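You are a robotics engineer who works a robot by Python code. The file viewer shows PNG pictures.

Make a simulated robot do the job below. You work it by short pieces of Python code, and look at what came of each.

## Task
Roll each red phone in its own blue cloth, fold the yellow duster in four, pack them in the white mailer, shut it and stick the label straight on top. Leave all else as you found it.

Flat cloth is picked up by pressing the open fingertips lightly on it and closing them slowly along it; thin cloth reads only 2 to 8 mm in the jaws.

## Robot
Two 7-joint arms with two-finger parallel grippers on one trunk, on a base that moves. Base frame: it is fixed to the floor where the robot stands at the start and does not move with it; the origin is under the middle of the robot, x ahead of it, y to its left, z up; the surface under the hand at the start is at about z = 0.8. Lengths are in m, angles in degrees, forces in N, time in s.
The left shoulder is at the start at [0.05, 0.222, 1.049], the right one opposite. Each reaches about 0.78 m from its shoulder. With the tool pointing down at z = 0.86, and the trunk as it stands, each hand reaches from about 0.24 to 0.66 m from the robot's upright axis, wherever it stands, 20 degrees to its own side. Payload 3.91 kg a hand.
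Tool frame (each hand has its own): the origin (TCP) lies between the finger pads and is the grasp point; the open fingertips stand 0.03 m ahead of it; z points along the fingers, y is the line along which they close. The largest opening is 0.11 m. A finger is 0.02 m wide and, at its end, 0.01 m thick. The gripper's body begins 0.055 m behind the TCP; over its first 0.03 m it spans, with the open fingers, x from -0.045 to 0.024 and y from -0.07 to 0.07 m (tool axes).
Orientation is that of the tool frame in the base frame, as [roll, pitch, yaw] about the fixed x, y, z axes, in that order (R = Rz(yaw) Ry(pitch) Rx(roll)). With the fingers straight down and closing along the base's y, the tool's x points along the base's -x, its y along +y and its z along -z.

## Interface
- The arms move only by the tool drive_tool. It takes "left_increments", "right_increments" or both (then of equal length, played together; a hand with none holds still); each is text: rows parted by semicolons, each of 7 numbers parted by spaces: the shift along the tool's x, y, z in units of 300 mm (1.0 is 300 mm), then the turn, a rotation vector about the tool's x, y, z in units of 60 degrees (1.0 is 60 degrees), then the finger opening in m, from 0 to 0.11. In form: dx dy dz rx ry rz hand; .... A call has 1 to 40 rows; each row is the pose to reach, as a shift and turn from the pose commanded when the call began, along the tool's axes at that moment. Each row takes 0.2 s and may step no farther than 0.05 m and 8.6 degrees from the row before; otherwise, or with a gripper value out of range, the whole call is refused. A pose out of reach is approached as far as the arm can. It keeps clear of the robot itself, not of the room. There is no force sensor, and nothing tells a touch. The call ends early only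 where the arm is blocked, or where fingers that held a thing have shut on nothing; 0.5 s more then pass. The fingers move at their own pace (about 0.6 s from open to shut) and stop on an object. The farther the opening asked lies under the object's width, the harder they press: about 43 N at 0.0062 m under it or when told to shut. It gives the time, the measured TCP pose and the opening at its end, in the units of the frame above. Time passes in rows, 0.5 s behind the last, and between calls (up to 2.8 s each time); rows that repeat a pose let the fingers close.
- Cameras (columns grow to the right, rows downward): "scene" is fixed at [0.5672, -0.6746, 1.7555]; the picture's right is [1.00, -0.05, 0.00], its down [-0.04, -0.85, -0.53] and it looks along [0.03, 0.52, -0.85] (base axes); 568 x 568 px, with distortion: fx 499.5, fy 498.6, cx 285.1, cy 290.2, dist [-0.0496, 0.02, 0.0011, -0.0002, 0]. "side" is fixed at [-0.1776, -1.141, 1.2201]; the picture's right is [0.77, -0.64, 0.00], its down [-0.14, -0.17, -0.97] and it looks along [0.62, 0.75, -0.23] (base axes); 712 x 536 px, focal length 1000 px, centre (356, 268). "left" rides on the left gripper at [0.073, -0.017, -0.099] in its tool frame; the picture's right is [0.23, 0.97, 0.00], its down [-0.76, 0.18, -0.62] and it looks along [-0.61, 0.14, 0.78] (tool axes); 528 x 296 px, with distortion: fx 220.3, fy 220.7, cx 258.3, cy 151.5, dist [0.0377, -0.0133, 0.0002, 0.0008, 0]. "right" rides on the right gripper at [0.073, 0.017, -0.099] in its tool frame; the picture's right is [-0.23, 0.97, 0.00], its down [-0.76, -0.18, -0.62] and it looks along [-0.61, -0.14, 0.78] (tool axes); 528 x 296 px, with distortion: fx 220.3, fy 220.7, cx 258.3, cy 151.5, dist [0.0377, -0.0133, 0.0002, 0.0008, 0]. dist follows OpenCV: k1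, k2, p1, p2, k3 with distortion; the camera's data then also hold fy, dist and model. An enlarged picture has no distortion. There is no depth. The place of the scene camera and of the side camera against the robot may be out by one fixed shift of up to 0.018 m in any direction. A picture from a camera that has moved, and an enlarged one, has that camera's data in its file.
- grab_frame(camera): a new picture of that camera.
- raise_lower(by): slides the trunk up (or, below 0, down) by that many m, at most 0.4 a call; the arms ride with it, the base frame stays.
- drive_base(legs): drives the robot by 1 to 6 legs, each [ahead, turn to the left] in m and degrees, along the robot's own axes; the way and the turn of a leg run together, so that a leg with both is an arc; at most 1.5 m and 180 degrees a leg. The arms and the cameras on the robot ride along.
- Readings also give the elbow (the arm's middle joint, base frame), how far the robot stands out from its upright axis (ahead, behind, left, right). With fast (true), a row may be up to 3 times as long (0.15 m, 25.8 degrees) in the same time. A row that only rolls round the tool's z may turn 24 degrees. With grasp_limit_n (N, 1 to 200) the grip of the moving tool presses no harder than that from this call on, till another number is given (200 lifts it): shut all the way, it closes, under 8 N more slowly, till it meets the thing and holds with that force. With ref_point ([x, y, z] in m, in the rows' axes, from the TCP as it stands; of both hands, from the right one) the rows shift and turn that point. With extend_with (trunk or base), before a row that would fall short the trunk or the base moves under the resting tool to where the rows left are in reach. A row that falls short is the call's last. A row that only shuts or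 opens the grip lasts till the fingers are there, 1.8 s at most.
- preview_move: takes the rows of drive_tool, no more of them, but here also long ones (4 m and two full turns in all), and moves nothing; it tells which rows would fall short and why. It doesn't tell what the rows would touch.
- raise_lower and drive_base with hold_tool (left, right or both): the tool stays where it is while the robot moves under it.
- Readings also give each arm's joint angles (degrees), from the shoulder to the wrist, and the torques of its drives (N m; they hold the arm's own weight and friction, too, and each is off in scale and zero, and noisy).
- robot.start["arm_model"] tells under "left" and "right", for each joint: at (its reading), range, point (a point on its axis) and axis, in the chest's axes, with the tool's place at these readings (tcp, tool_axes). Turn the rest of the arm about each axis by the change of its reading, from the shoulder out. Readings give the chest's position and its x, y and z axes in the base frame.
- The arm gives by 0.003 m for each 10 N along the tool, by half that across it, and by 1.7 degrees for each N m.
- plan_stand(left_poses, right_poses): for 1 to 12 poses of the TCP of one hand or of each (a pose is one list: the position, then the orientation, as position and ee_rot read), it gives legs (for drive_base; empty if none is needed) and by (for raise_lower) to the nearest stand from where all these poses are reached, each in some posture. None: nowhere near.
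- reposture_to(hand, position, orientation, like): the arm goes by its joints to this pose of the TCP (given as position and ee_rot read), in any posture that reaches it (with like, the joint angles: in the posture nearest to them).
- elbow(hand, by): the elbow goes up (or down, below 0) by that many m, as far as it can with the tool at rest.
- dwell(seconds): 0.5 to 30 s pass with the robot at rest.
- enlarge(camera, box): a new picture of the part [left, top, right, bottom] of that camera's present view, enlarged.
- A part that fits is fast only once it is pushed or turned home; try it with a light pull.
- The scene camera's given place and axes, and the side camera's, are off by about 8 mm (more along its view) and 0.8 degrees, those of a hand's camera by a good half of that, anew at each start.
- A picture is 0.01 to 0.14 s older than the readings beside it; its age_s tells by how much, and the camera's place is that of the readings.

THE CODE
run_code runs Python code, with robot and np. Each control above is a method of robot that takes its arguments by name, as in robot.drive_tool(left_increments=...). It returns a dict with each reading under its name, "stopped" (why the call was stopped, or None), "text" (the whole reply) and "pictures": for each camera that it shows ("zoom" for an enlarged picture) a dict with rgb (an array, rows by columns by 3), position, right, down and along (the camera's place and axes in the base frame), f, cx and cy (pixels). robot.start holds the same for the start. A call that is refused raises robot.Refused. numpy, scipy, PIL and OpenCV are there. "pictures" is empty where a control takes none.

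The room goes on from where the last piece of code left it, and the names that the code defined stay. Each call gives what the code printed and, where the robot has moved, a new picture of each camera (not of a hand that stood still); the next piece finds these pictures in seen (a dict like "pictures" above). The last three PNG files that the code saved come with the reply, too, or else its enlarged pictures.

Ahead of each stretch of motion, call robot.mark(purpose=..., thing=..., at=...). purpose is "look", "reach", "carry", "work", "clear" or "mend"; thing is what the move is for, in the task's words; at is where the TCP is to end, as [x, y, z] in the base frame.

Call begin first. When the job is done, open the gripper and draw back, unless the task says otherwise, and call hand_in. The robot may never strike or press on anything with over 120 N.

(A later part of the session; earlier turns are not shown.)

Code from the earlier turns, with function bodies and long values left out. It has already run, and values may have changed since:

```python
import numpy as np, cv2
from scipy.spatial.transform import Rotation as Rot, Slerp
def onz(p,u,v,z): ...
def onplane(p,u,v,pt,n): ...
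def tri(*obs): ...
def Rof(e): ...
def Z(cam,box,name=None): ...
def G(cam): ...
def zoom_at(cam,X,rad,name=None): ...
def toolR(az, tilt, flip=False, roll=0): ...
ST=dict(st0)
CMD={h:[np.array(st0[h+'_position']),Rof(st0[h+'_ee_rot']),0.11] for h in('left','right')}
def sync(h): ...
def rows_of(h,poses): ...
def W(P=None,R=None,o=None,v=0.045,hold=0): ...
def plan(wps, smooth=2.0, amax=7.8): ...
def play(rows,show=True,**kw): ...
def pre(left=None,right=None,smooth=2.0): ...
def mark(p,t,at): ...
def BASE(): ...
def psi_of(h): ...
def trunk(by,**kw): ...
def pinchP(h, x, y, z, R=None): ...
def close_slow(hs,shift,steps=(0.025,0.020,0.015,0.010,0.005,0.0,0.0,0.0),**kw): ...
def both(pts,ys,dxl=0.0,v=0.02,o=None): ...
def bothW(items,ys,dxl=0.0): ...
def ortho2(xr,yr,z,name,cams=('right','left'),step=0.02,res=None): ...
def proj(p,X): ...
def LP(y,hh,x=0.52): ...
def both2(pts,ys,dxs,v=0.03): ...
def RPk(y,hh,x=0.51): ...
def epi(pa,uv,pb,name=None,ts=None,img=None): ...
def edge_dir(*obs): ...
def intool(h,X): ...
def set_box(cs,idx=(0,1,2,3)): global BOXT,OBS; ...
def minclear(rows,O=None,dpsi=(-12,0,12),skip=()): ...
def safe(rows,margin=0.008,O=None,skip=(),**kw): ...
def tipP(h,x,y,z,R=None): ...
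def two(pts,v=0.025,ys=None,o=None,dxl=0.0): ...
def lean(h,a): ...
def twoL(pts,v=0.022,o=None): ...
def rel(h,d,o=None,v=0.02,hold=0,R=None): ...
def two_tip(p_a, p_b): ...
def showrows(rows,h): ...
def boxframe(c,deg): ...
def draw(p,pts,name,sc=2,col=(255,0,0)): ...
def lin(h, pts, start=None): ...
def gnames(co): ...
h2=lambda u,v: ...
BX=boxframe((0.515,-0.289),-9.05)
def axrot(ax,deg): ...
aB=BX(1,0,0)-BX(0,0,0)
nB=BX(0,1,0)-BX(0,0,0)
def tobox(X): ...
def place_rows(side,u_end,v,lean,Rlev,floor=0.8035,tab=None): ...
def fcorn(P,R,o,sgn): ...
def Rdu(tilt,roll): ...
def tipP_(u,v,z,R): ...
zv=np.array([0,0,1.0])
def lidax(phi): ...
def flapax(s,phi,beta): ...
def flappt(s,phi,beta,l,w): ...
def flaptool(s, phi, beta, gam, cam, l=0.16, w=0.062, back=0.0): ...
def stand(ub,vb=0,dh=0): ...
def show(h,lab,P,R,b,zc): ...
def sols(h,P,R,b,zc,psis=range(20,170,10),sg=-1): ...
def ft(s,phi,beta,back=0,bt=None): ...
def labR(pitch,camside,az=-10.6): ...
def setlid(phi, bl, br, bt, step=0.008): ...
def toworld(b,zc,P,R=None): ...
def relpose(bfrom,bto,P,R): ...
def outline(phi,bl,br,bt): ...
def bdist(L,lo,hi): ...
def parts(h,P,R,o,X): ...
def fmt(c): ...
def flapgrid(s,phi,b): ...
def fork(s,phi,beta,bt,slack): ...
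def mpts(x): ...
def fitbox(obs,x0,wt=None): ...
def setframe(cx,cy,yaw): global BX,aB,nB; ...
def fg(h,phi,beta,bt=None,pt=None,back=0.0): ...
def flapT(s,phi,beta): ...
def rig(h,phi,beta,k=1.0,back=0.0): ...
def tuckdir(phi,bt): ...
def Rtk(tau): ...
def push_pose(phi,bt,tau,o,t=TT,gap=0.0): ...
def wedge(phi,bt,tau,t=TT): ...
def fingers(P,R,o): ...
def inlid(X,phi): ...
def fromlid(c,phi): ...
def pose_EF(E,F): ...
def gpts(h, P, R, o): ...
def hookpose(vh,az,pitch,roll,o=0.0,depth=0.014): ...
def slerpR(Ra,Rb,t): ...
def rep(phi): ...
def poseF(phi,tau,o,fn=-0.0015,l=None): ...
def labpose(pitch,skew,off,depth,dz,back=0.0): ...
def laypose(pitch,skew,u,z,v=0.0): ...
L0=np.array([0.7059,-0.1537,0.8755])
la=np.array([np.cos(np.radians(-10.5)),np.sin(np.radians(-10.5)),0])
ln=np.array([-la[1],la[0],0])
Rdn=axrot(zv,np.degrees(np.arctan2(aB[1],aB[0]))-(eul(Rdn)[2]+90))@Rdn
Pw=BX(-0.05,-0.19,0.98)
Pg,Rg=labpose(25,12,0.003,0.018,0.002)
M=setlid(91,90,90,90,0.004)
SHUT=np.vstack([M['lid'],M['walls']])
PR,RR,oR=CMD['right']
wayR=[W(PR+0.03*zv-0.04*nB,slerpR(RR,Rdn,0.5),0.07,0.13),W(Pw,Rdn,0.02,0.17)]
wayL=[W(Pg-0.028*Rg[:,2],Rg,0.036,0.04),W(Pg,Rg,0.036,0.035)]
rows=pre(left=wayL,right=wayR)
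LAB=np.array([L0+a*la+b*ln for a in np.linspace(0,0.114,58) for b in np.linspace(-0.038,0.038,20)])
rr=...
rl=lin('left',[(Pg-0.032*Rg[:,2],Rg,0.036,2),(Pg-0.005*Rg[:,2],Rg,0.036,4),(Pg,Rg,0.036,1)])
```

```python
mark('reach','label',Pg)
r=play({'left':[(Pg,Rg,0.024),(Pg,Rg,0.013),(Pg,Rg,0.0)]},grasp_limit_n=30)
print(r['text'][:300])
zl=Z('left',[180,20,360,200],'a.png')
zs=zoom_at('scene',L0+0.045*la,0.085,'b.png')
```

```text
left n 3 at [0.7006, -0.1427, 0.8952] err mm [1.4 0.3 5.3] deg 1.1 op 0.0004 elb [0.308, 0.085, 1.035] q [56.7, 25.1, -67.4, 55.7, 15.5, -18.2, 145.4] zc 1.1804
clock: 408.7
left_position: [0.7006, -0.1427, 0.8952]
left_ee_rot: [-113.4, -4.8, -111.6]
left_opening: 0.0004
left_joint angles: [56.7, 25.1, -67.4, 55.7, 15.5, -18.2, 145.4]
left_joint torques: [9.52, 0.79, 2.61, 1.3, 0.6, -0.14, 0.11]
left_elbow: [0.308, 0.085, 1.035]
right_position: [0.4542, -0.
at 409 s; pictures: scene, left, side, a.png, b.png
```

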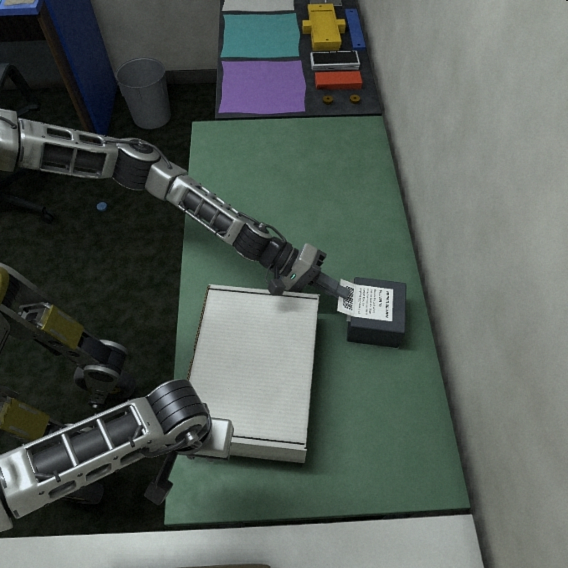

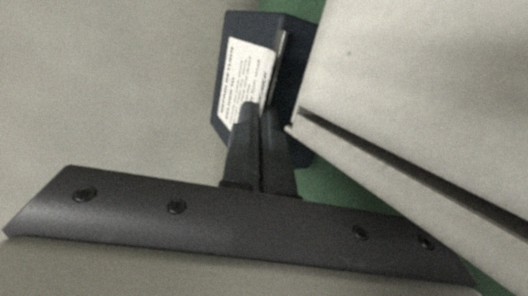

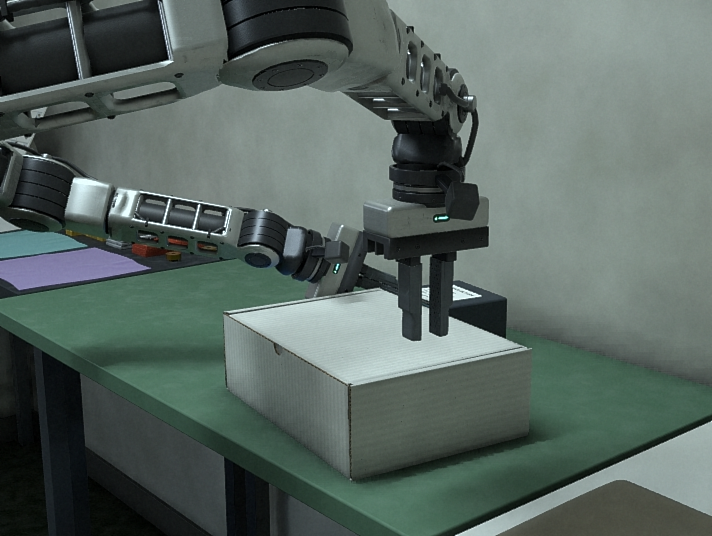

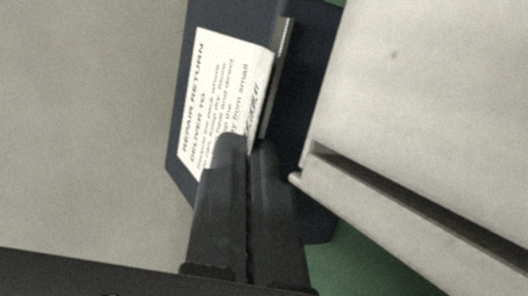

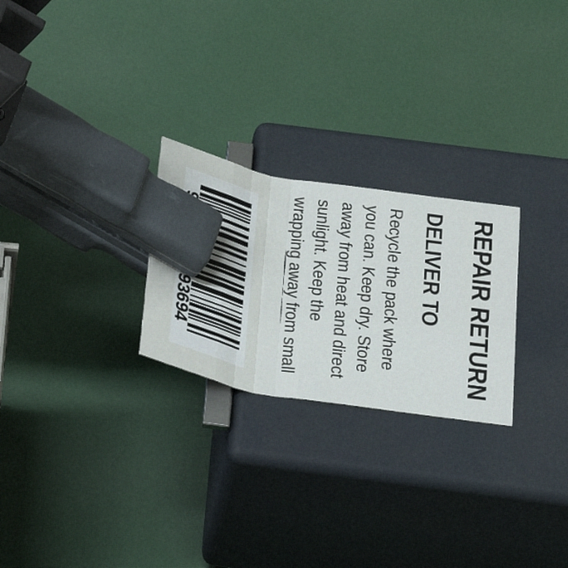

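```python
Pm=np.array(ST['left_position'])
P1=Pg+0.0065*zv+0.0015*la
P2=P1+0.019*zv+0.005*la
mark('work','label',P2)
r=play({'left':lin('left',[(P1,None,None,1),(P2,None,None,4)])})
print(ST['left_joint torques'])
zl=Z('left',[150,0,370,200],'a.png')
zs=zoom_at('scene',L0+0.045*la,0.085,'b.png')
```

```text
left n 5 at [0.7052, -0.1435, 0.9156] err mm [-0.3  0.7  0.2] deg 0.3 op 0.0004 elb [0.315, 0.09, 1.05] q [60.2, 26.3, -70.1, 57.5, 21.9, -20.7, 142.7] zc 1.1804
[15.02, 0.74, 5.27, 1.98, -0.12, 0.72, 0.07]
at 411 s; pictures: scene, left, side, a.png, b.png
```

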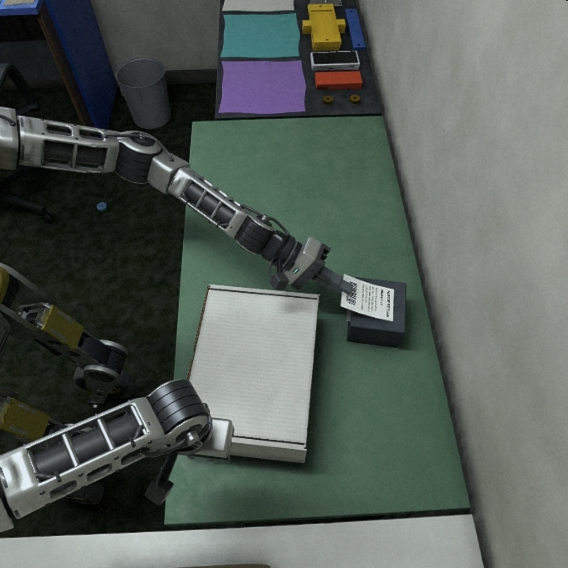

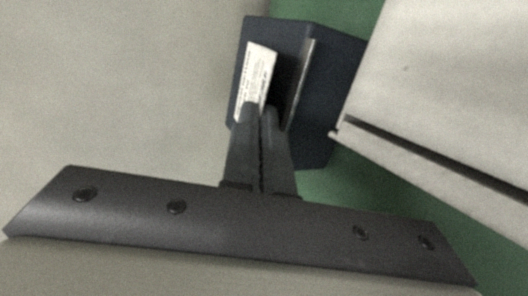

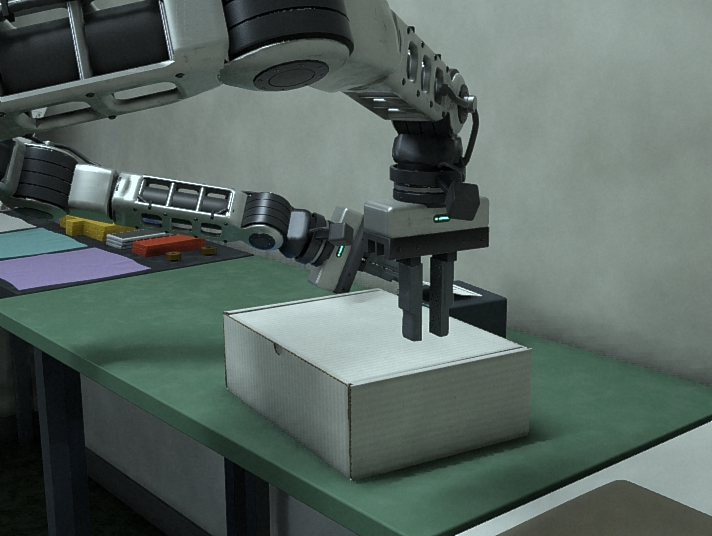

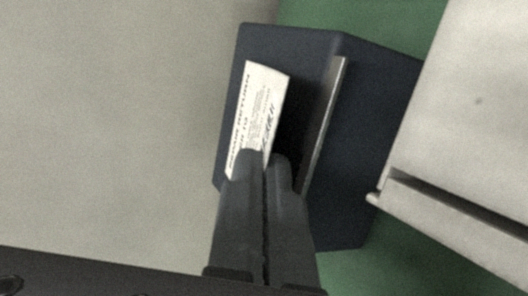

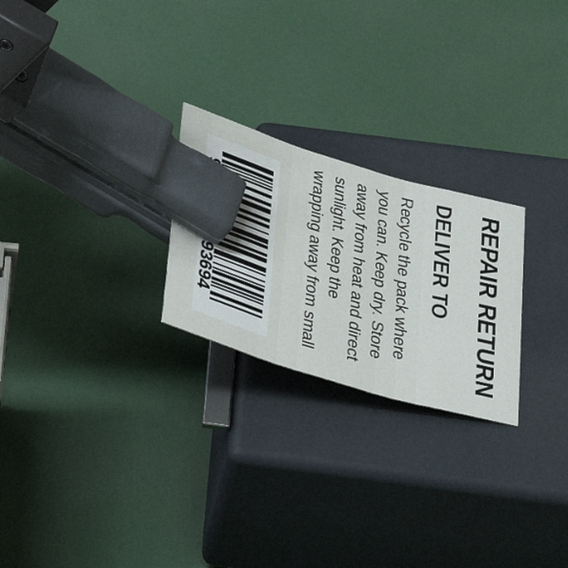

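```python
P3=P2+0.022*zv+0.004*la
P4=P3+0.04*zv-0.012*la-0.004*ln
mark('carry','label',P4)
r=play({'left':lin('left',[(P3,None,None,2),(P4,None,None,3)])})
T=P4+0.03*Rg[:,2]
zl=Z('left',[150,0,370,200],'a.png')
zs=zoom_at('scene',T+0.04*la-0.02*zv,0.085,'b.png')
zsd=zoom_at('side',T+0.04*la-0.02*zv,0.085,'c.png')
```

```text
left n 5 at [0.6966, -0.1464, 0.9769] err mm [-0.3  0.3 -0.5] deg 0.2 op 0.0004 elb [0.321, 0.112, 1.077] q [65.6, 31.2, -71.6, 68.5, 27.2, -29.5, 142.3] zc 1.1803
at 412 s; pictures: scene, left, side, a.png, b.png, c.png
```

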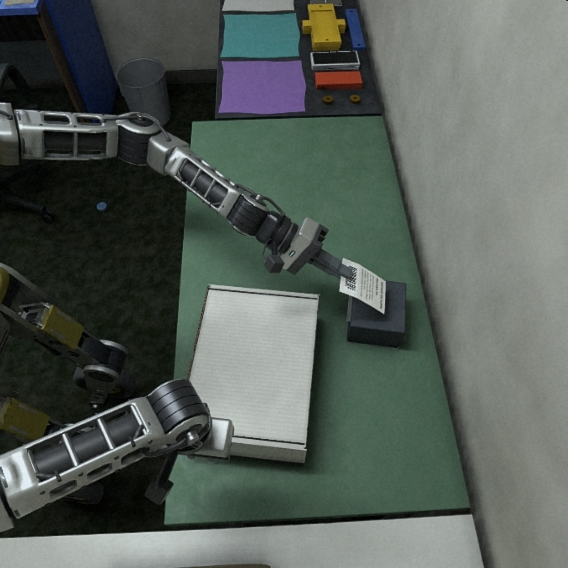

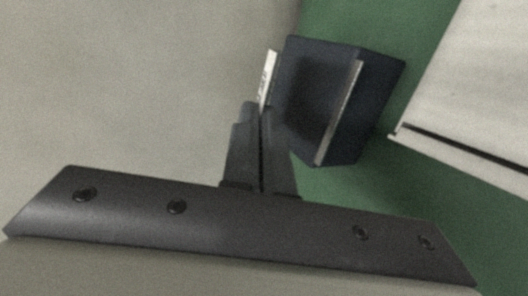

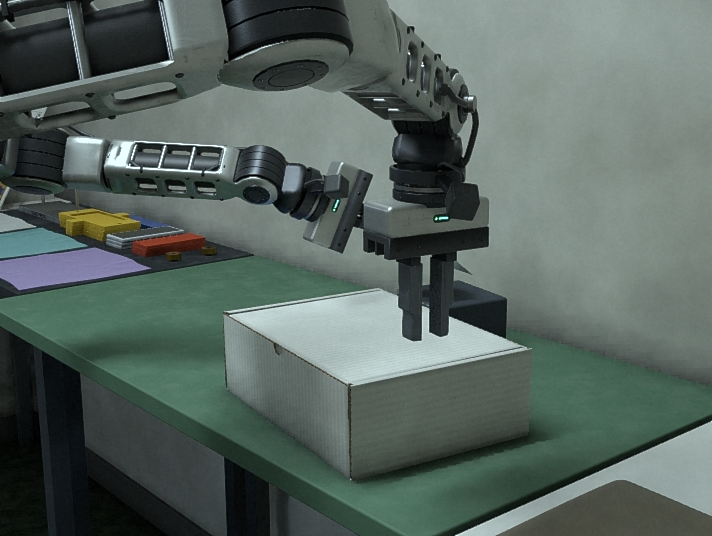

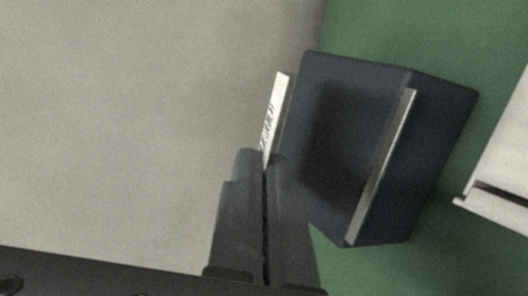

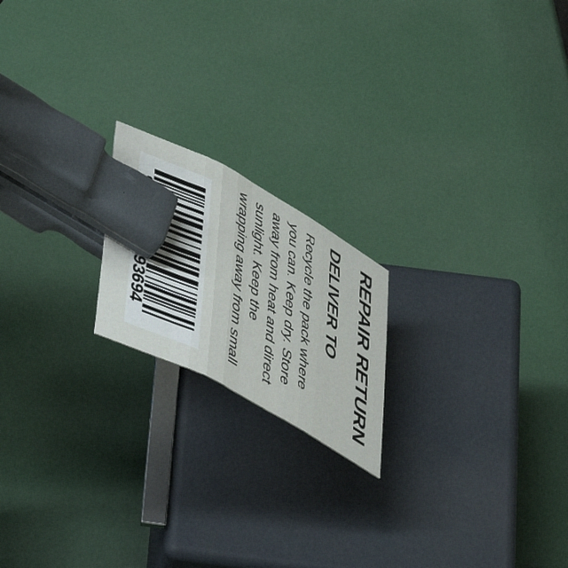

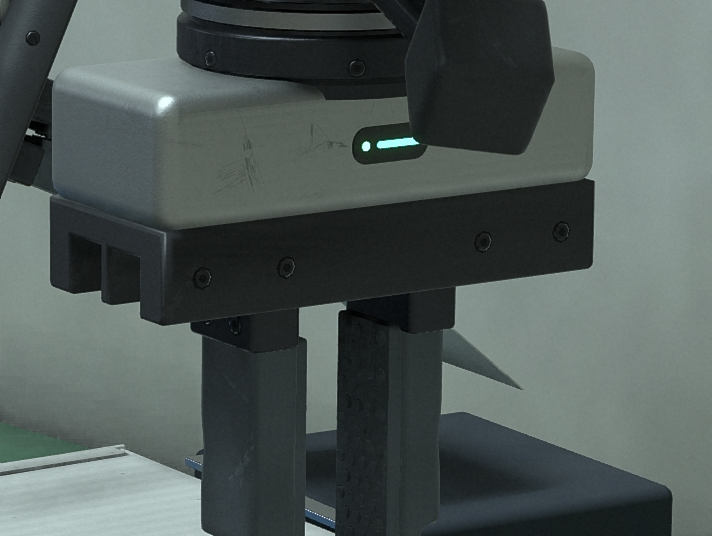

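```python
Pm=np.array(ST['left_position']); Rm=Rof(ST['left_ee_rot'])
NL=onplane(zs,116,121,Pm,Rm[:,1]); NR=onplane(zs,94,333,Pm,Rm[:,1])
HLf=onplane(zs,222,163,Pm,Rm[:,1]); HRt=onplane(zs,208,378,Pm,Rm[:,1])
FRt,e=tri((zs,380,478),(zsd,522,389)); print('far right',FRt,e)
w=(NL-NR); print('width',np.linalg.norm(w),'cross dir az',np.degrees(np.arctan2(w[1],w[0]))-90,'dz',w[2]); w2=HLf-HRt; print(np.linalg.norm(w2),np.degrees(np.arctan2(w2[1],w2[0]))-90,w2[2])
FLf=onz(zs,388,271,FRt[2]+w[2]); w3=FLf-FRt; print(np.linalg.norm(w3),np.degrees(np.arctan2(w3[1],w3[0]))-90)
print('seg1',np.linalg.norm(HRt-NR),np.linalg.norm(HLf-NL),'rest',np.linalg.norm(FRt-HRt),'slope',np.degrees(np.arcsin((FRt-HRt)[2]/np.linalg.norm(FRt-HRt))),'az',[round(np.degrees(np.arctan2(d[1],d[0])),2) for d in(FRt-NR,FLf-NL,HRt-NR)])
LT={k:(X-Pm)@Rm for k,X in dict(NL=NL,NR=NR,HL=HLf,HR=HRt,FL=FLf,FR=FRt).items()}
for k,v in LT.items(): print(k,v.round(4))
# box: the lid's four corners
zt=zoom_at('scene',BX(0,0,0.9),0.19,'a.png'); zb=zoom_at('side',BX(-0.01,-0.02,0.88),0.16,'b.png')
```

```text
far right [ 0.7882 -0.2132  0.9113] [0.0008, 0.0008]
width 0.07602034917003056 cross dir az -10.757835653671947 dz -0.00014380751877141051
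0.07686473111509383 -9.962548219368927 0.000349292628988529
0.07487838936686826 -10.771621949392554
seg1 0.03865225956027817 0.037475386366045776 rest 0.07263175522226238 slope -38.00260171233276 az [np.float64(-11.04), np.float64(-11.75), np.float64(-11.56)]
NL [-0.0297  0.      0.0053]
NR [ 0.0448 -0.      0.0207]
HL [-0.0376 -0.      0.0419]
HR [0.0374 0.     0.0586]
FL [-0.0504  0.0165  0.1127]
FR [0.0229 0.0165 0.1279]
at 412 s; pictures: a.png, b.png
```

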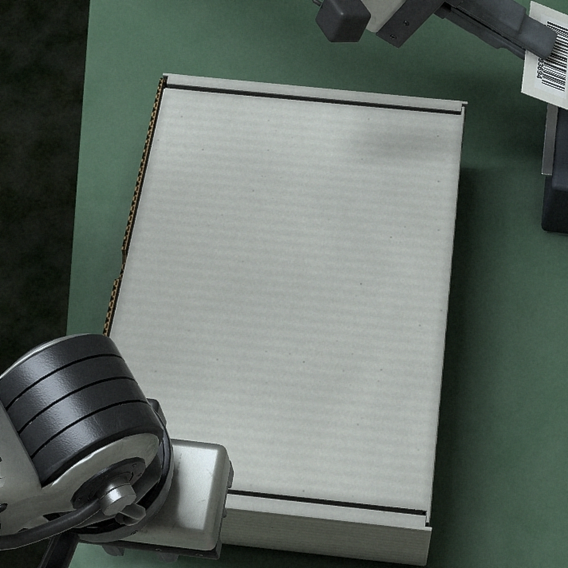

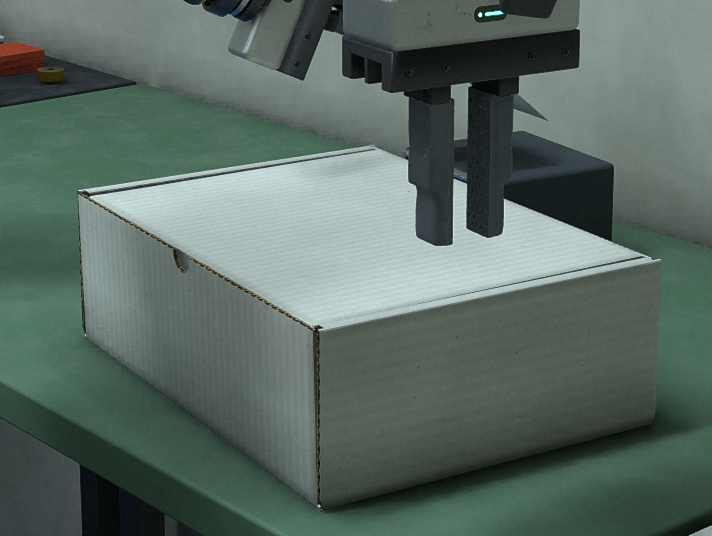

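```python
obs=[(zt,'FL',(163,74)),(zt,'BL',(467,102)),(zt,'BR',(431,530)),(zb,'FR',(319,329)),(zb,'BR',(661,260)),(zb,'FL',(78,191)),(zb,'BL',(375,146))]
x=fitbox(obs,[0.535,-0.296,-9.4,91,90,90,90])
cs=[onz(zt,u,v,0.902) for u,v in((163,74),(467,102),(431,530))]
print('scene-only edges az',np.degrees(np.arctan2(*(cs[1]-cs[0])[[1,0]])),np.degrees(np.arctan2(*(cs[1]-cs[2])[[1,0]]))-90, 'centre',(cs[0]+cs[2])/2)
setframe(*x[:3]); YB=x[2]
zl_=lambda u: 0.9006+0.0173*u
# label frame in the tool: long axis (first strip), cross axis, hinge midpoint
cr=(LT['NL']-LT['NR']); cr/=np.linalg.norm(cr); print('skew',np.degrees(np.arctan2(cr[2],cr[0])))
sk=np.radians(12.0); cr=np.array([-np.cos(sk),0,-np.sin(sk)]); lg=np.array([-np.sin(sk),0,np.cos(sk)])
NM=(LT['NL']+LT['NR'])/2; H1=NM+0.0381*lg; print('NM',NM,'H1',H1,(LT['HL']+LT['HR'])/2)
def layR(pitch,dyaw=0):
    a=axrot(zv,dyaw)@aB; n=np.cross(zv,a); d=a*np.cos(np.radians(pitch))-zv*np.sin(np.radians(pitch))
    A=np.column_stack([lg,cr,np.cross(lg,cr)]); B=np.column_stack([d,n,np.cross(d,n)]); return B@A.T
UF=0.002+0.0571
def layP(slope,pitch,lift=0.0,du=0.0,dv=0.0,dyaw=0):
    R=layR(pitch,dyaw); s=np.radians(slope)
    H=BX(UF+du-0.0762*np.cos(s),dv,zl_(UF)+0.0004+lift+0.0762*np.sin(s))
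    return H-R@H1,R
Phv,Rhv=layP(38,25,0.012)
print('turn',np.degrees(Rot.from_matrix(Rhv@CMD['left'][1].T).as_rotvec()),tobox(Phv))
PL=CMD['left'][0]
way=[W(PL+0.018*zv-0.04*aB-0.02*nB,slerpR(CMD['left'][1],Rhv,0.3),0.0,0.025),W(Phv+0.018*zv+0.02*aB+0.03*nB,Rhv,0.0,0.032),W(Phv,Rhv,0.0,0.015)]
rowsL=pre(left=way)['left']
arc=[(*layP(s,25),0.0) for s in(38,32,26,20,14,8)]
Pend,Rend=arc[-1][:2]
allr=rowsL+arc+lin('left',[(Pend-0.04*aB+0.005*zv,None,0.014,2)],start=arc[-1])
print(robot.preview_move(left_increments=rows_of('left',allr))['text'][:500])
FM=(LT['FL']+LT['FR'])/2
for P,R,o in allr: print(tobox(P).round(3),'far z %.3f'%(P+R@FM)[2],fmt(parts('left',P,R,o,SHUT)),'right %.0f'%(1000*min(parts('left',P,R,o,gpts('right',*CMD['right'])).values())))
def Rpress(tilt): return toolR(YB,tilt,True)
R=Rpress(14); print('cam dir',R[:,0].round(2))
for u in(0.045,0,-0.05):
    P=BX(u,0,0.902)-0.03*R[:,2]
    for s_ in sols('right',P,R,BASE(),1.18,(60,90,120),-1): print(u,s_[0],round(s_[1]),s_[2].round(0))
```

```text
fit [ 0.5342 -0.2945 -8.6193 91.     90.     90.     90.    ] res mm {'FL:0': 1.6, 'BL:1': 1.0, 'BR:2': 0.8, 'FR:3': 1.1, 'BR:4': 1.2, 'FL:5': 1.6, 'BL:6': 1.4}
scene-only edges az -8.6513530852783 -8.655794408703159 centre [ 0.5338 -0.2947  0.902 ]
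skew -168.30004867033975
NM [ 0.0075 -0.      0.013 ] H1 [-0.0004 -0.      0.0503] [-0.0001  0.      0.0503]
turn [ 0.     -0.      1.9807] [-0.0456  0.0101  0.9817]
rows 12 every row is in reach
every row is in reach
[0.133 0.168 0.98 ] far z 0.914 f+ 64 f- 79 body 38 side 93 cam 124 wrist 95 right 226
[0.119 0.16  0.986] far z 0.921 f+ 68 f- 78 body 44 side 95 cam 131 wrist 99 right 216
[0.097 0.147 0.993] far z 0.927 f+ 69 f- 78 body 49 side 96 cam 138 wrist 103 right 201
[0.075 0.129 0.996] far z 0.930 f+ 71 f- 80 body 51 side 96 cam 141 wrist 104 right 181
[0.051 0.108 0.997] far z 0.931 f+ 72 f- 81 body 50 side 95 cam 142 wrist 105 right 160
[0.028 0.087 0.998] far z 0.932 f+ 74 f- 83 body 53 side 94 cam 143 wrist 108 right 138
[0.004 0.066 0.999] far z 0.933 f+ 75 f- 84 body 54 side 95 cam 142 wrist 106 right 120
[-0.017  0.047  0.998] far z 0.932 f+ 75 f- 84 body 54 side 96 cam 142 wrist 107 right 108
[-0.031  0.032  0.995] far z 0.929 f+ 71 f- 80 body 48 side 93 cam 141 wrist 106 right 102
[-0.038  0.021  0.988] far z 0.922 f+ 65 f- 74 body 42 side 86 cam 136 wrist 102 right 96
[-0.044  0.013  0.983] far z 0.918 f+ 60 f- 69 body 38 side 81 cam 132 wrist 99 right 93
[-0.046  0.01   0.982] far z 0.916 f+ 59 f- 68 body 37 side 79 cam 131 wrist 98 right 92
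[-0.046  0.01   0.97 ] far z 0.904 f+ 47 f- 56 body 26 side 67 cam 120 wrist 87 right 91
[-0.05   0.01   0.963] far z 0.897 f+ 40 f- 49 body 23 side 60 cam 115 wrist 82 right 94
[-0.054  0.01   0.956] far z 0.890 f+ 33 f- 42 body 22 side 52 cam 110 wrist 78 right 96
[-0.057  0.01   0.949] far z 0.883 f+ 26 f- 35 body 22 side 45 cam 105 wrist 73 right 97
[-0.059  0.01   0.941] far z 0.875 f+ 19 f- 28 body 21 side 37 cam 99 wrist 68 right 99
[-0.061  0.01   0.933] far z 0.868 f+ 11 f- 20 body 19 side 29 cam 93 wrist 62 right 101
[-0.081  0.01   0.936] far z 0.870 f+ 11 f- 26 body 38 side 38 cam 106 wrist 77 right 109
[-0.101  0.01   0.938] far z 0.873 f+ 10 f- 32 body 57 side 53 cam 121 wrist 94 right 120
cam dir [ 0.96 -0.15  0.24]
0.045 60 17 [  74.   -6.  -65.   39.   51.  -83. -141.]
0.045 90 19 [  84.   -4.  -93.   39.   78.  -73. -137.]
0.045 120 17 [  93.   -6. -120.   39.  107.  -63. -137.]
0 60 25 [  69.    3.  -66.   61.   50.  -90. -131.]
0 90 29 [  84.    6.  -93.   61.   75.  -76. -123.]
0 120 24 [  98.    1. -120.   61.  100.  -61. -123.]
-0.05 60 20 [  65.    8.  -67.   79.   49.  -95. -122.]
-0.05 90 35 [  84.   12.  -94.   79.   72.  -79. -112.]
-0.05 120 27 [ 102.    6. -120.   79.   94.  -60. -110.]
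at 412 s; pictures: scene, side
```

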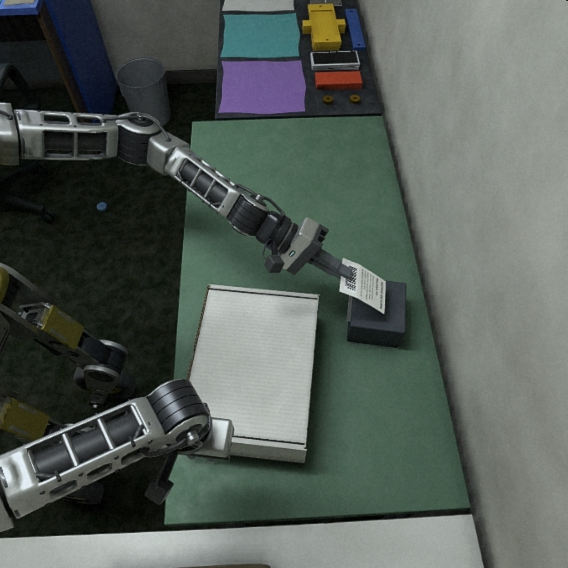

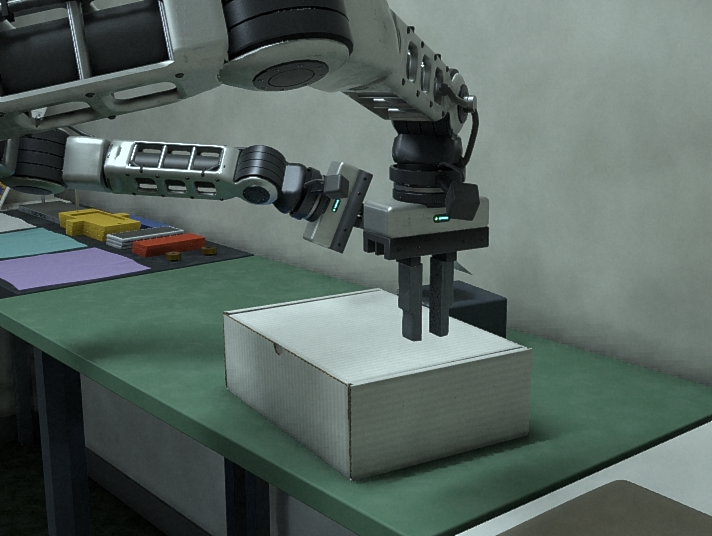

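```python
sk=np.radians(11.75); cr=np.array([-np.cos(sk),0,-np.sin(sk)]); lg=np.array([-np.sin(sk),0,np.cos(sk)]); H1=NM+0.0381*lg
Phv,Rhv=layP(38,25,0.012)
way=[W(PL+0.018*zv-0.04*aB-0.02*nB,slerpR(CMD['left'][1],Rhv,0.3),0.0,0.025),W(Phv+0.018*zv+0.02*aB+0.03*nB,Rhv,0.0,0.032),W(Phv,Rhv,0.0,0.015)]
rowsL=pre(left=way)
mark('carry','label',Phv)
r=play(rowsL)
zs=zoom_at('scene',BX(0.01,0,0.93),0.085,'a.png')
zsd=zoom_at('side',BX(0.0,0,0.93),0.085,'b.png')
zl=Z('left',[150,0,420,200],'c.png')
```

```text
rows 12 every row is in reach
left n 12 at [0.4912, -0.278, 0.9822] err mm [ 0.6 -0.2  0.4] deg 0.2 op 0.0004 elb [0.261, 0.05, 0.965] q [40.2, 16.0, -57.8, 107.3, -7.8, -71.8, 149.9] zc 1.1802
at 415 s; pictures: scene, left, side, a.png, b.png, c.png
```

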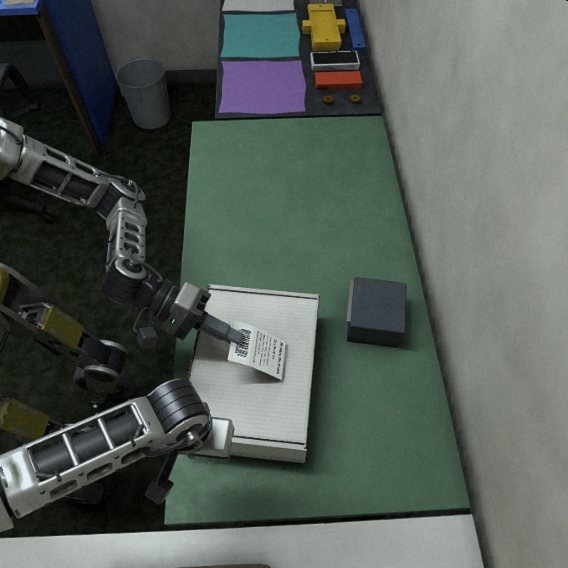

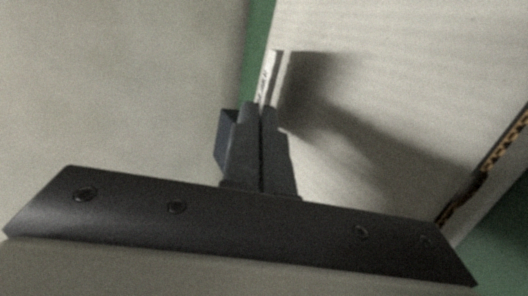

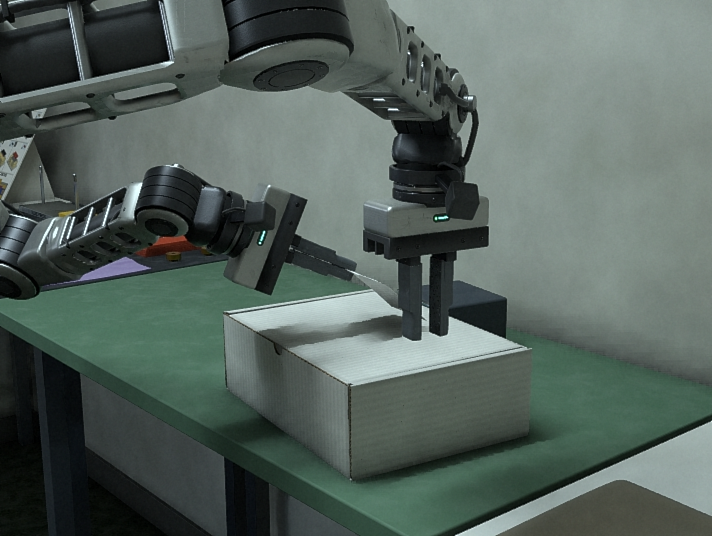

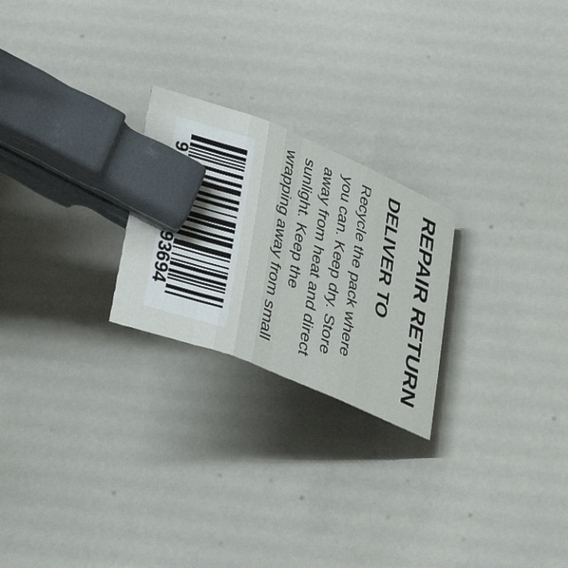

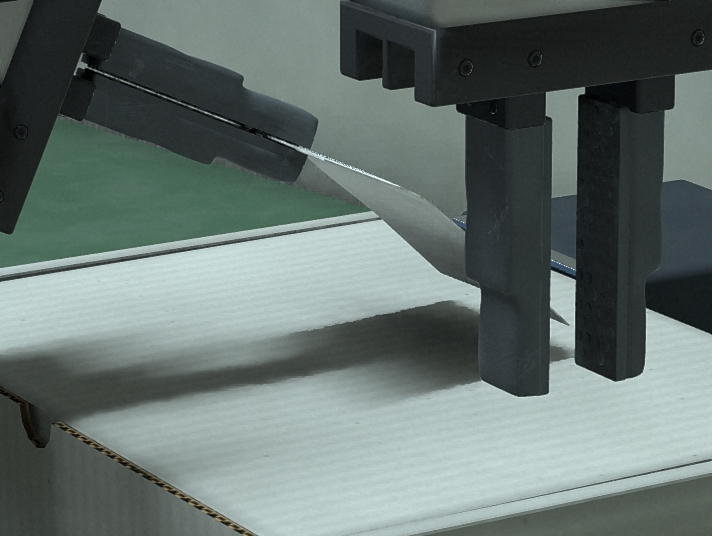

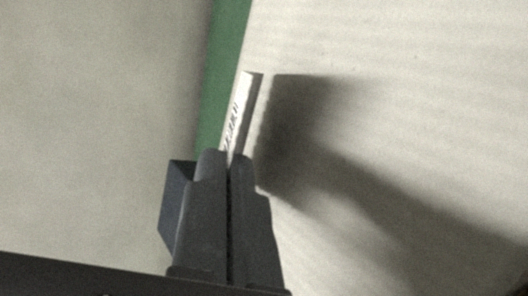

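```python
Pm=np.array(ST['left_position']); Rm=Rof(ST['left_ee_rot'])
NL=onplane(zs,151,85,Pm,Rm[:,1]); NR=onplane(zs,109,321,Pm,Rm[:,1])
FRt,e=tri((zs,430,440),(zsd,569,325)); print(e)
FLf=onz(zs,456,205,FRt[2])
for k,X in dict(NL=NL,NR=NR,FL=FLf,FR=FRt).items(): print(k,tobox(X).round(4))
f=lambda d:np.degrees(np.arctan2(d@nB,d@aB))
print('near edge',f(NL-NR)-90,'far edge',f(FLf-FRt)-90,'right side',f(FRt-NR),'left side',f(FLf-NL))
print('pred far mid',tobox(Pm+Rm@FM))
# right hand: way to the label's far end
Rp_=Rpress(14); OP=0.030
def pressP(u,dz,R=Rp_,v=0.0):
    # lowest edge of the fingertips (toward the robot) at u, dz over the lid
    return BX(u,v,zl_(u)+0.0004+dz)-R@np.array([-0.008,0,0.03])
Pend,Rend=layP(8,25)
LGe=gpts('left',Pend,Rend,0.014)
for u in(0.045,0.03,0.02,0.01): print(u,fmt(parts('right',pressP(u,0),Rp_,OP,LGe)))
```

```text
[0.0004, 0.0004]
NL [-0.0343  0.0393  0.9772]
NR [-0.0341 -0.0368  0.9771]
FL [0.0566 0.0411 0.9121]
FR [ 0.0568 -0.037   0.9121]
near edge 0.16696003164437911 far edge 0.16104258483768774 right side -0.1193672815961871 left side 1.174766015920167
pred far mid [ 0.0574 -0.0016  0.9165]
0.045 f+ 60 f- 56 body 53 side 32 cam 152 wrist 62
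0.03 f+ 45 f- 41 body 45 side 26 cam 142 wrist 48
0.02 f+ 36 f- 32 body 41 side 21 cam 135 wrist 38
0.01 f+ 27 f- 22 body 36 side 12 cam 128 wrist 29
at 415 s; pictures: none, as the robot has not moved
```

```python
PRr,RRr,oRr=CMD['right']
Ph_=pressP(0.044,0.022)
rr=plan({'right':[W(BX(0.0,-0.13,0.985),slerpR(RRr,Rp_,0.55),0.026,0.03),W(Ph_+0.018*zv-0.02*nB,Rp_,OP,0.03),W(Ph_,Rp_,OP,0.012)]})['right']
n=len(rr)
ks=[layP(38,25,0.004),layP(38,25)]+[layP(s,25) for s in(33,27,21,15,10,8)]
rl=[(P,R,0.0) for P,R in ks]
rl=rl+[rl[-1]]*(n-len(rl))
print(n,robot.preview_move(left_increments=rows_of('left',rl),right_increments=rows_of('right',rr))['text'][:400])
for a,b in zip(rl,rr): print(tobox(b[0]).round(3),'hands %.0f'%(1000*min(parts('right',*b,gpts('left',*a)).values())),'box %.0f'%(1000*min(parts('right',*b,SHUT).values())))
```

```text
16 every row is in reach
[-0.049 -0.188  0.98 ] hands 95 box 54
[-0.044 -0.181  0.981] hands 91 box 51
[-0.036 -0.172  0.982] hands 90 box 50
[-0.028 -0.162  0.982] hands 90 box 50
[-0.02  -0.153  0.983] hands 93 box 50
[-0.012 -0.144  0.984] hands 90 box 50
[-0.004 -0.133  0.984] hands 85 box 50
[ 0.005 -0.118  0.984] hands 76 box 51
[ 0.013 -0.098  0.981] hands 65 box 48
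[ 0.021 -0.077  0.979] hands 57 box 46
[ 0.03  -0.056  0.977] hands 53 box 43
[ 0.038 -0.036  0.974] hands 52 box 41
[ 0.043 -0.02   0.97 ] hands 53 box 37
[ 0.045 -0.009  0.963] hands 52 box 30
[ 0.045 -0.002  0.957] hands 50 box 24
[ 0.045 -0.     0.955] hands 49 box 22
at 415 s; pictures: scene, side
```

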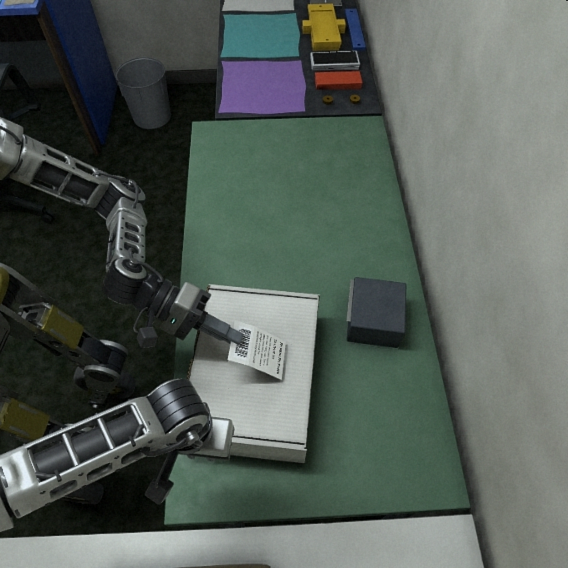

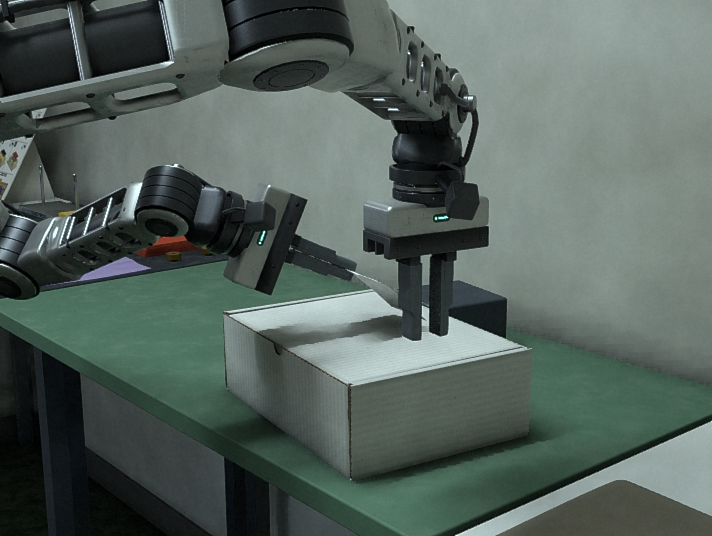

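```python
ks=[layP(38,25,0.008),layP(38,25,0.002)]+[layP(s,25) for s in(35,31,27,23,19,15,12,9.5,8)]
rl=[(P,R,0.0) for P,R in ks]; rl=rl+[rl[-1]]*(n-len(rl))
mark('carry','label',rl[-1][0])
r=play({'left':rl,'right':rr})
zs=zoom_at('scene',BX(0.0,0,0.91),0.11,'a.png')
zsd=zoom_at('side',BX(0.0,0,0.92),0.075,'b.png')
tgt=[BX(0.002+a,b,zl_(a)) for a in np.linspace(-0.0571,0.0571,7) for b in(-0.0381,0.0381)]
pr=G('right'); draw(pr,tgt,'c.png')
```

```text
left n 16 at [0.4755, -0.2752, 0.933] err mm [ 0.1  0.3 -0.5] deg 0.2 op 0.0004 elb [0.228, 0.055, 0.9381] q [31.7, 15.8, -57.5, 105.8, -15.6, -66.2, 151.1] zc 1.1803
right n 16 at [0.5788, -0.3007, 0.9547] err mm [ 0.6  0.5 -0.1] deg 0.2 op 0.0288 elb [0.275, -0.415, 1.181] q [91.3, -7.1, -109.0, 33.9, 97.6, -69.8, -140.0] zc 1.1803
at 418 s; pictures: scene, right, left, side, a.png, b.png, c.png
```

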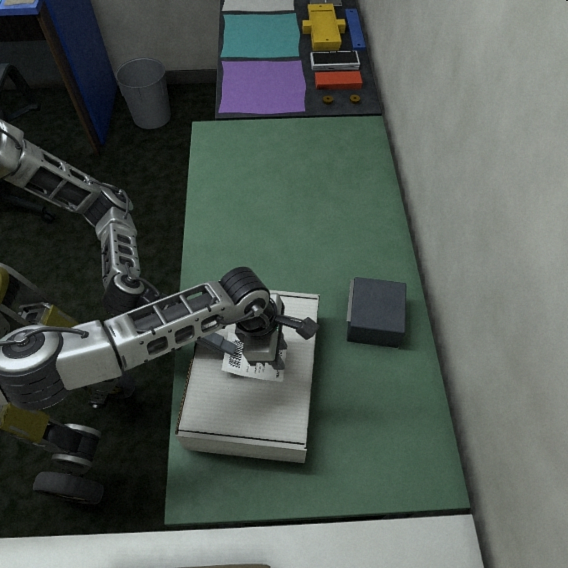

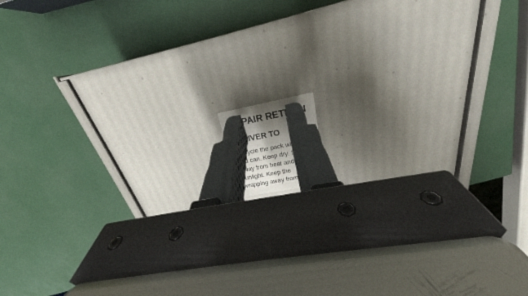

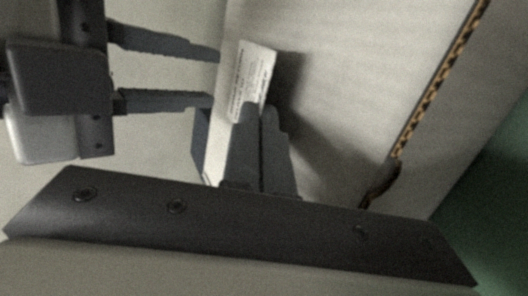

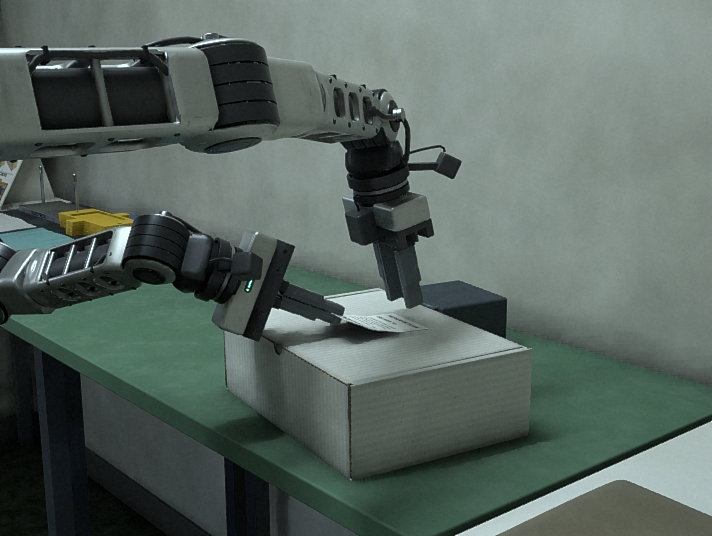

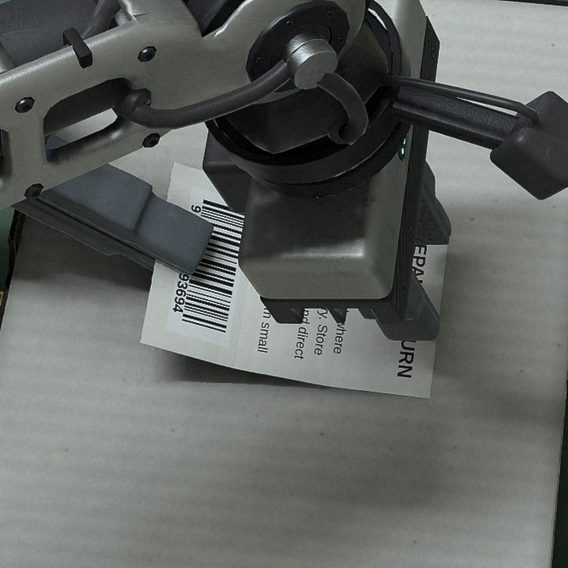

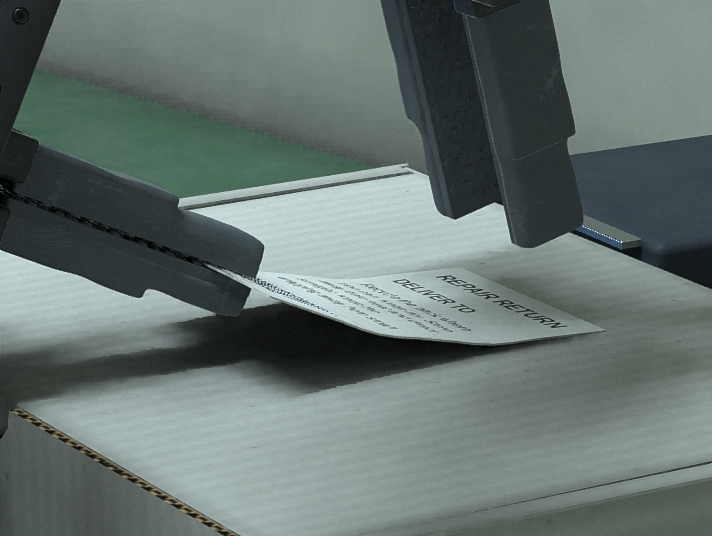

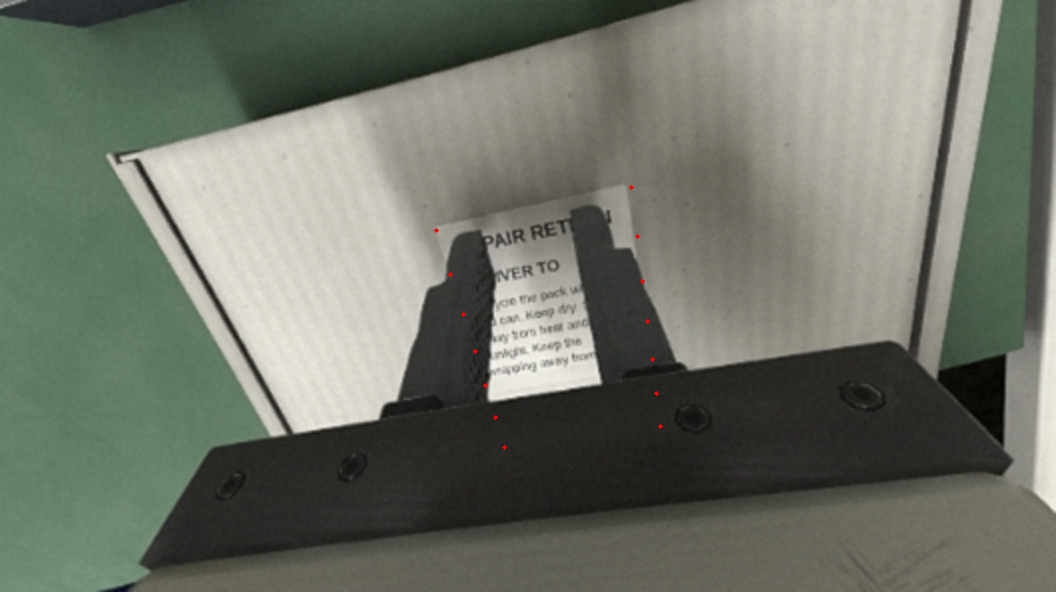

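```python
z0=Z('side',[380,300,450,350])
rr=lin('right',[(pressP(0.049,0.004),Rp_,OP,2),(pressP(0.050,-0.0025),Rp_,OP,2),(pressP(0.043,-0.0025),Rp_,OP,2)])
mark('work','label',rr[-1][0])
r=play({'right':rr})
print(ST['right_joint torques'],np.array(ST['left_position'])-CMD['left'][0])
zs2=zoom_at('scene',BX(0.0,0,0.91),0.11,'a.png')
zsd2=zoom_at('side',BX(0.0,0,0.92),0.075,'b.png')
pr=G('right'); draw(pr,tgt,'c.png')
```

```text
right n 6 at [0.5778, -0.3006, 0.9316] err mm [0.6 0.4 1.3] deg 0.2 op 0.0288 elb [0.275, -0.413, 1.169] q [89.3, -7.5, -111.0, 33.4, 97.9, -67.1, -139.6] zc 1.1802
[13.9, -1.24, 2.28, -2.5, -0.22, 0.0, 0.16] [-0.0003  0.0001 -0.0004]
at 420 s; pictures: scene, right, side, a.png, b.png, c.png
```

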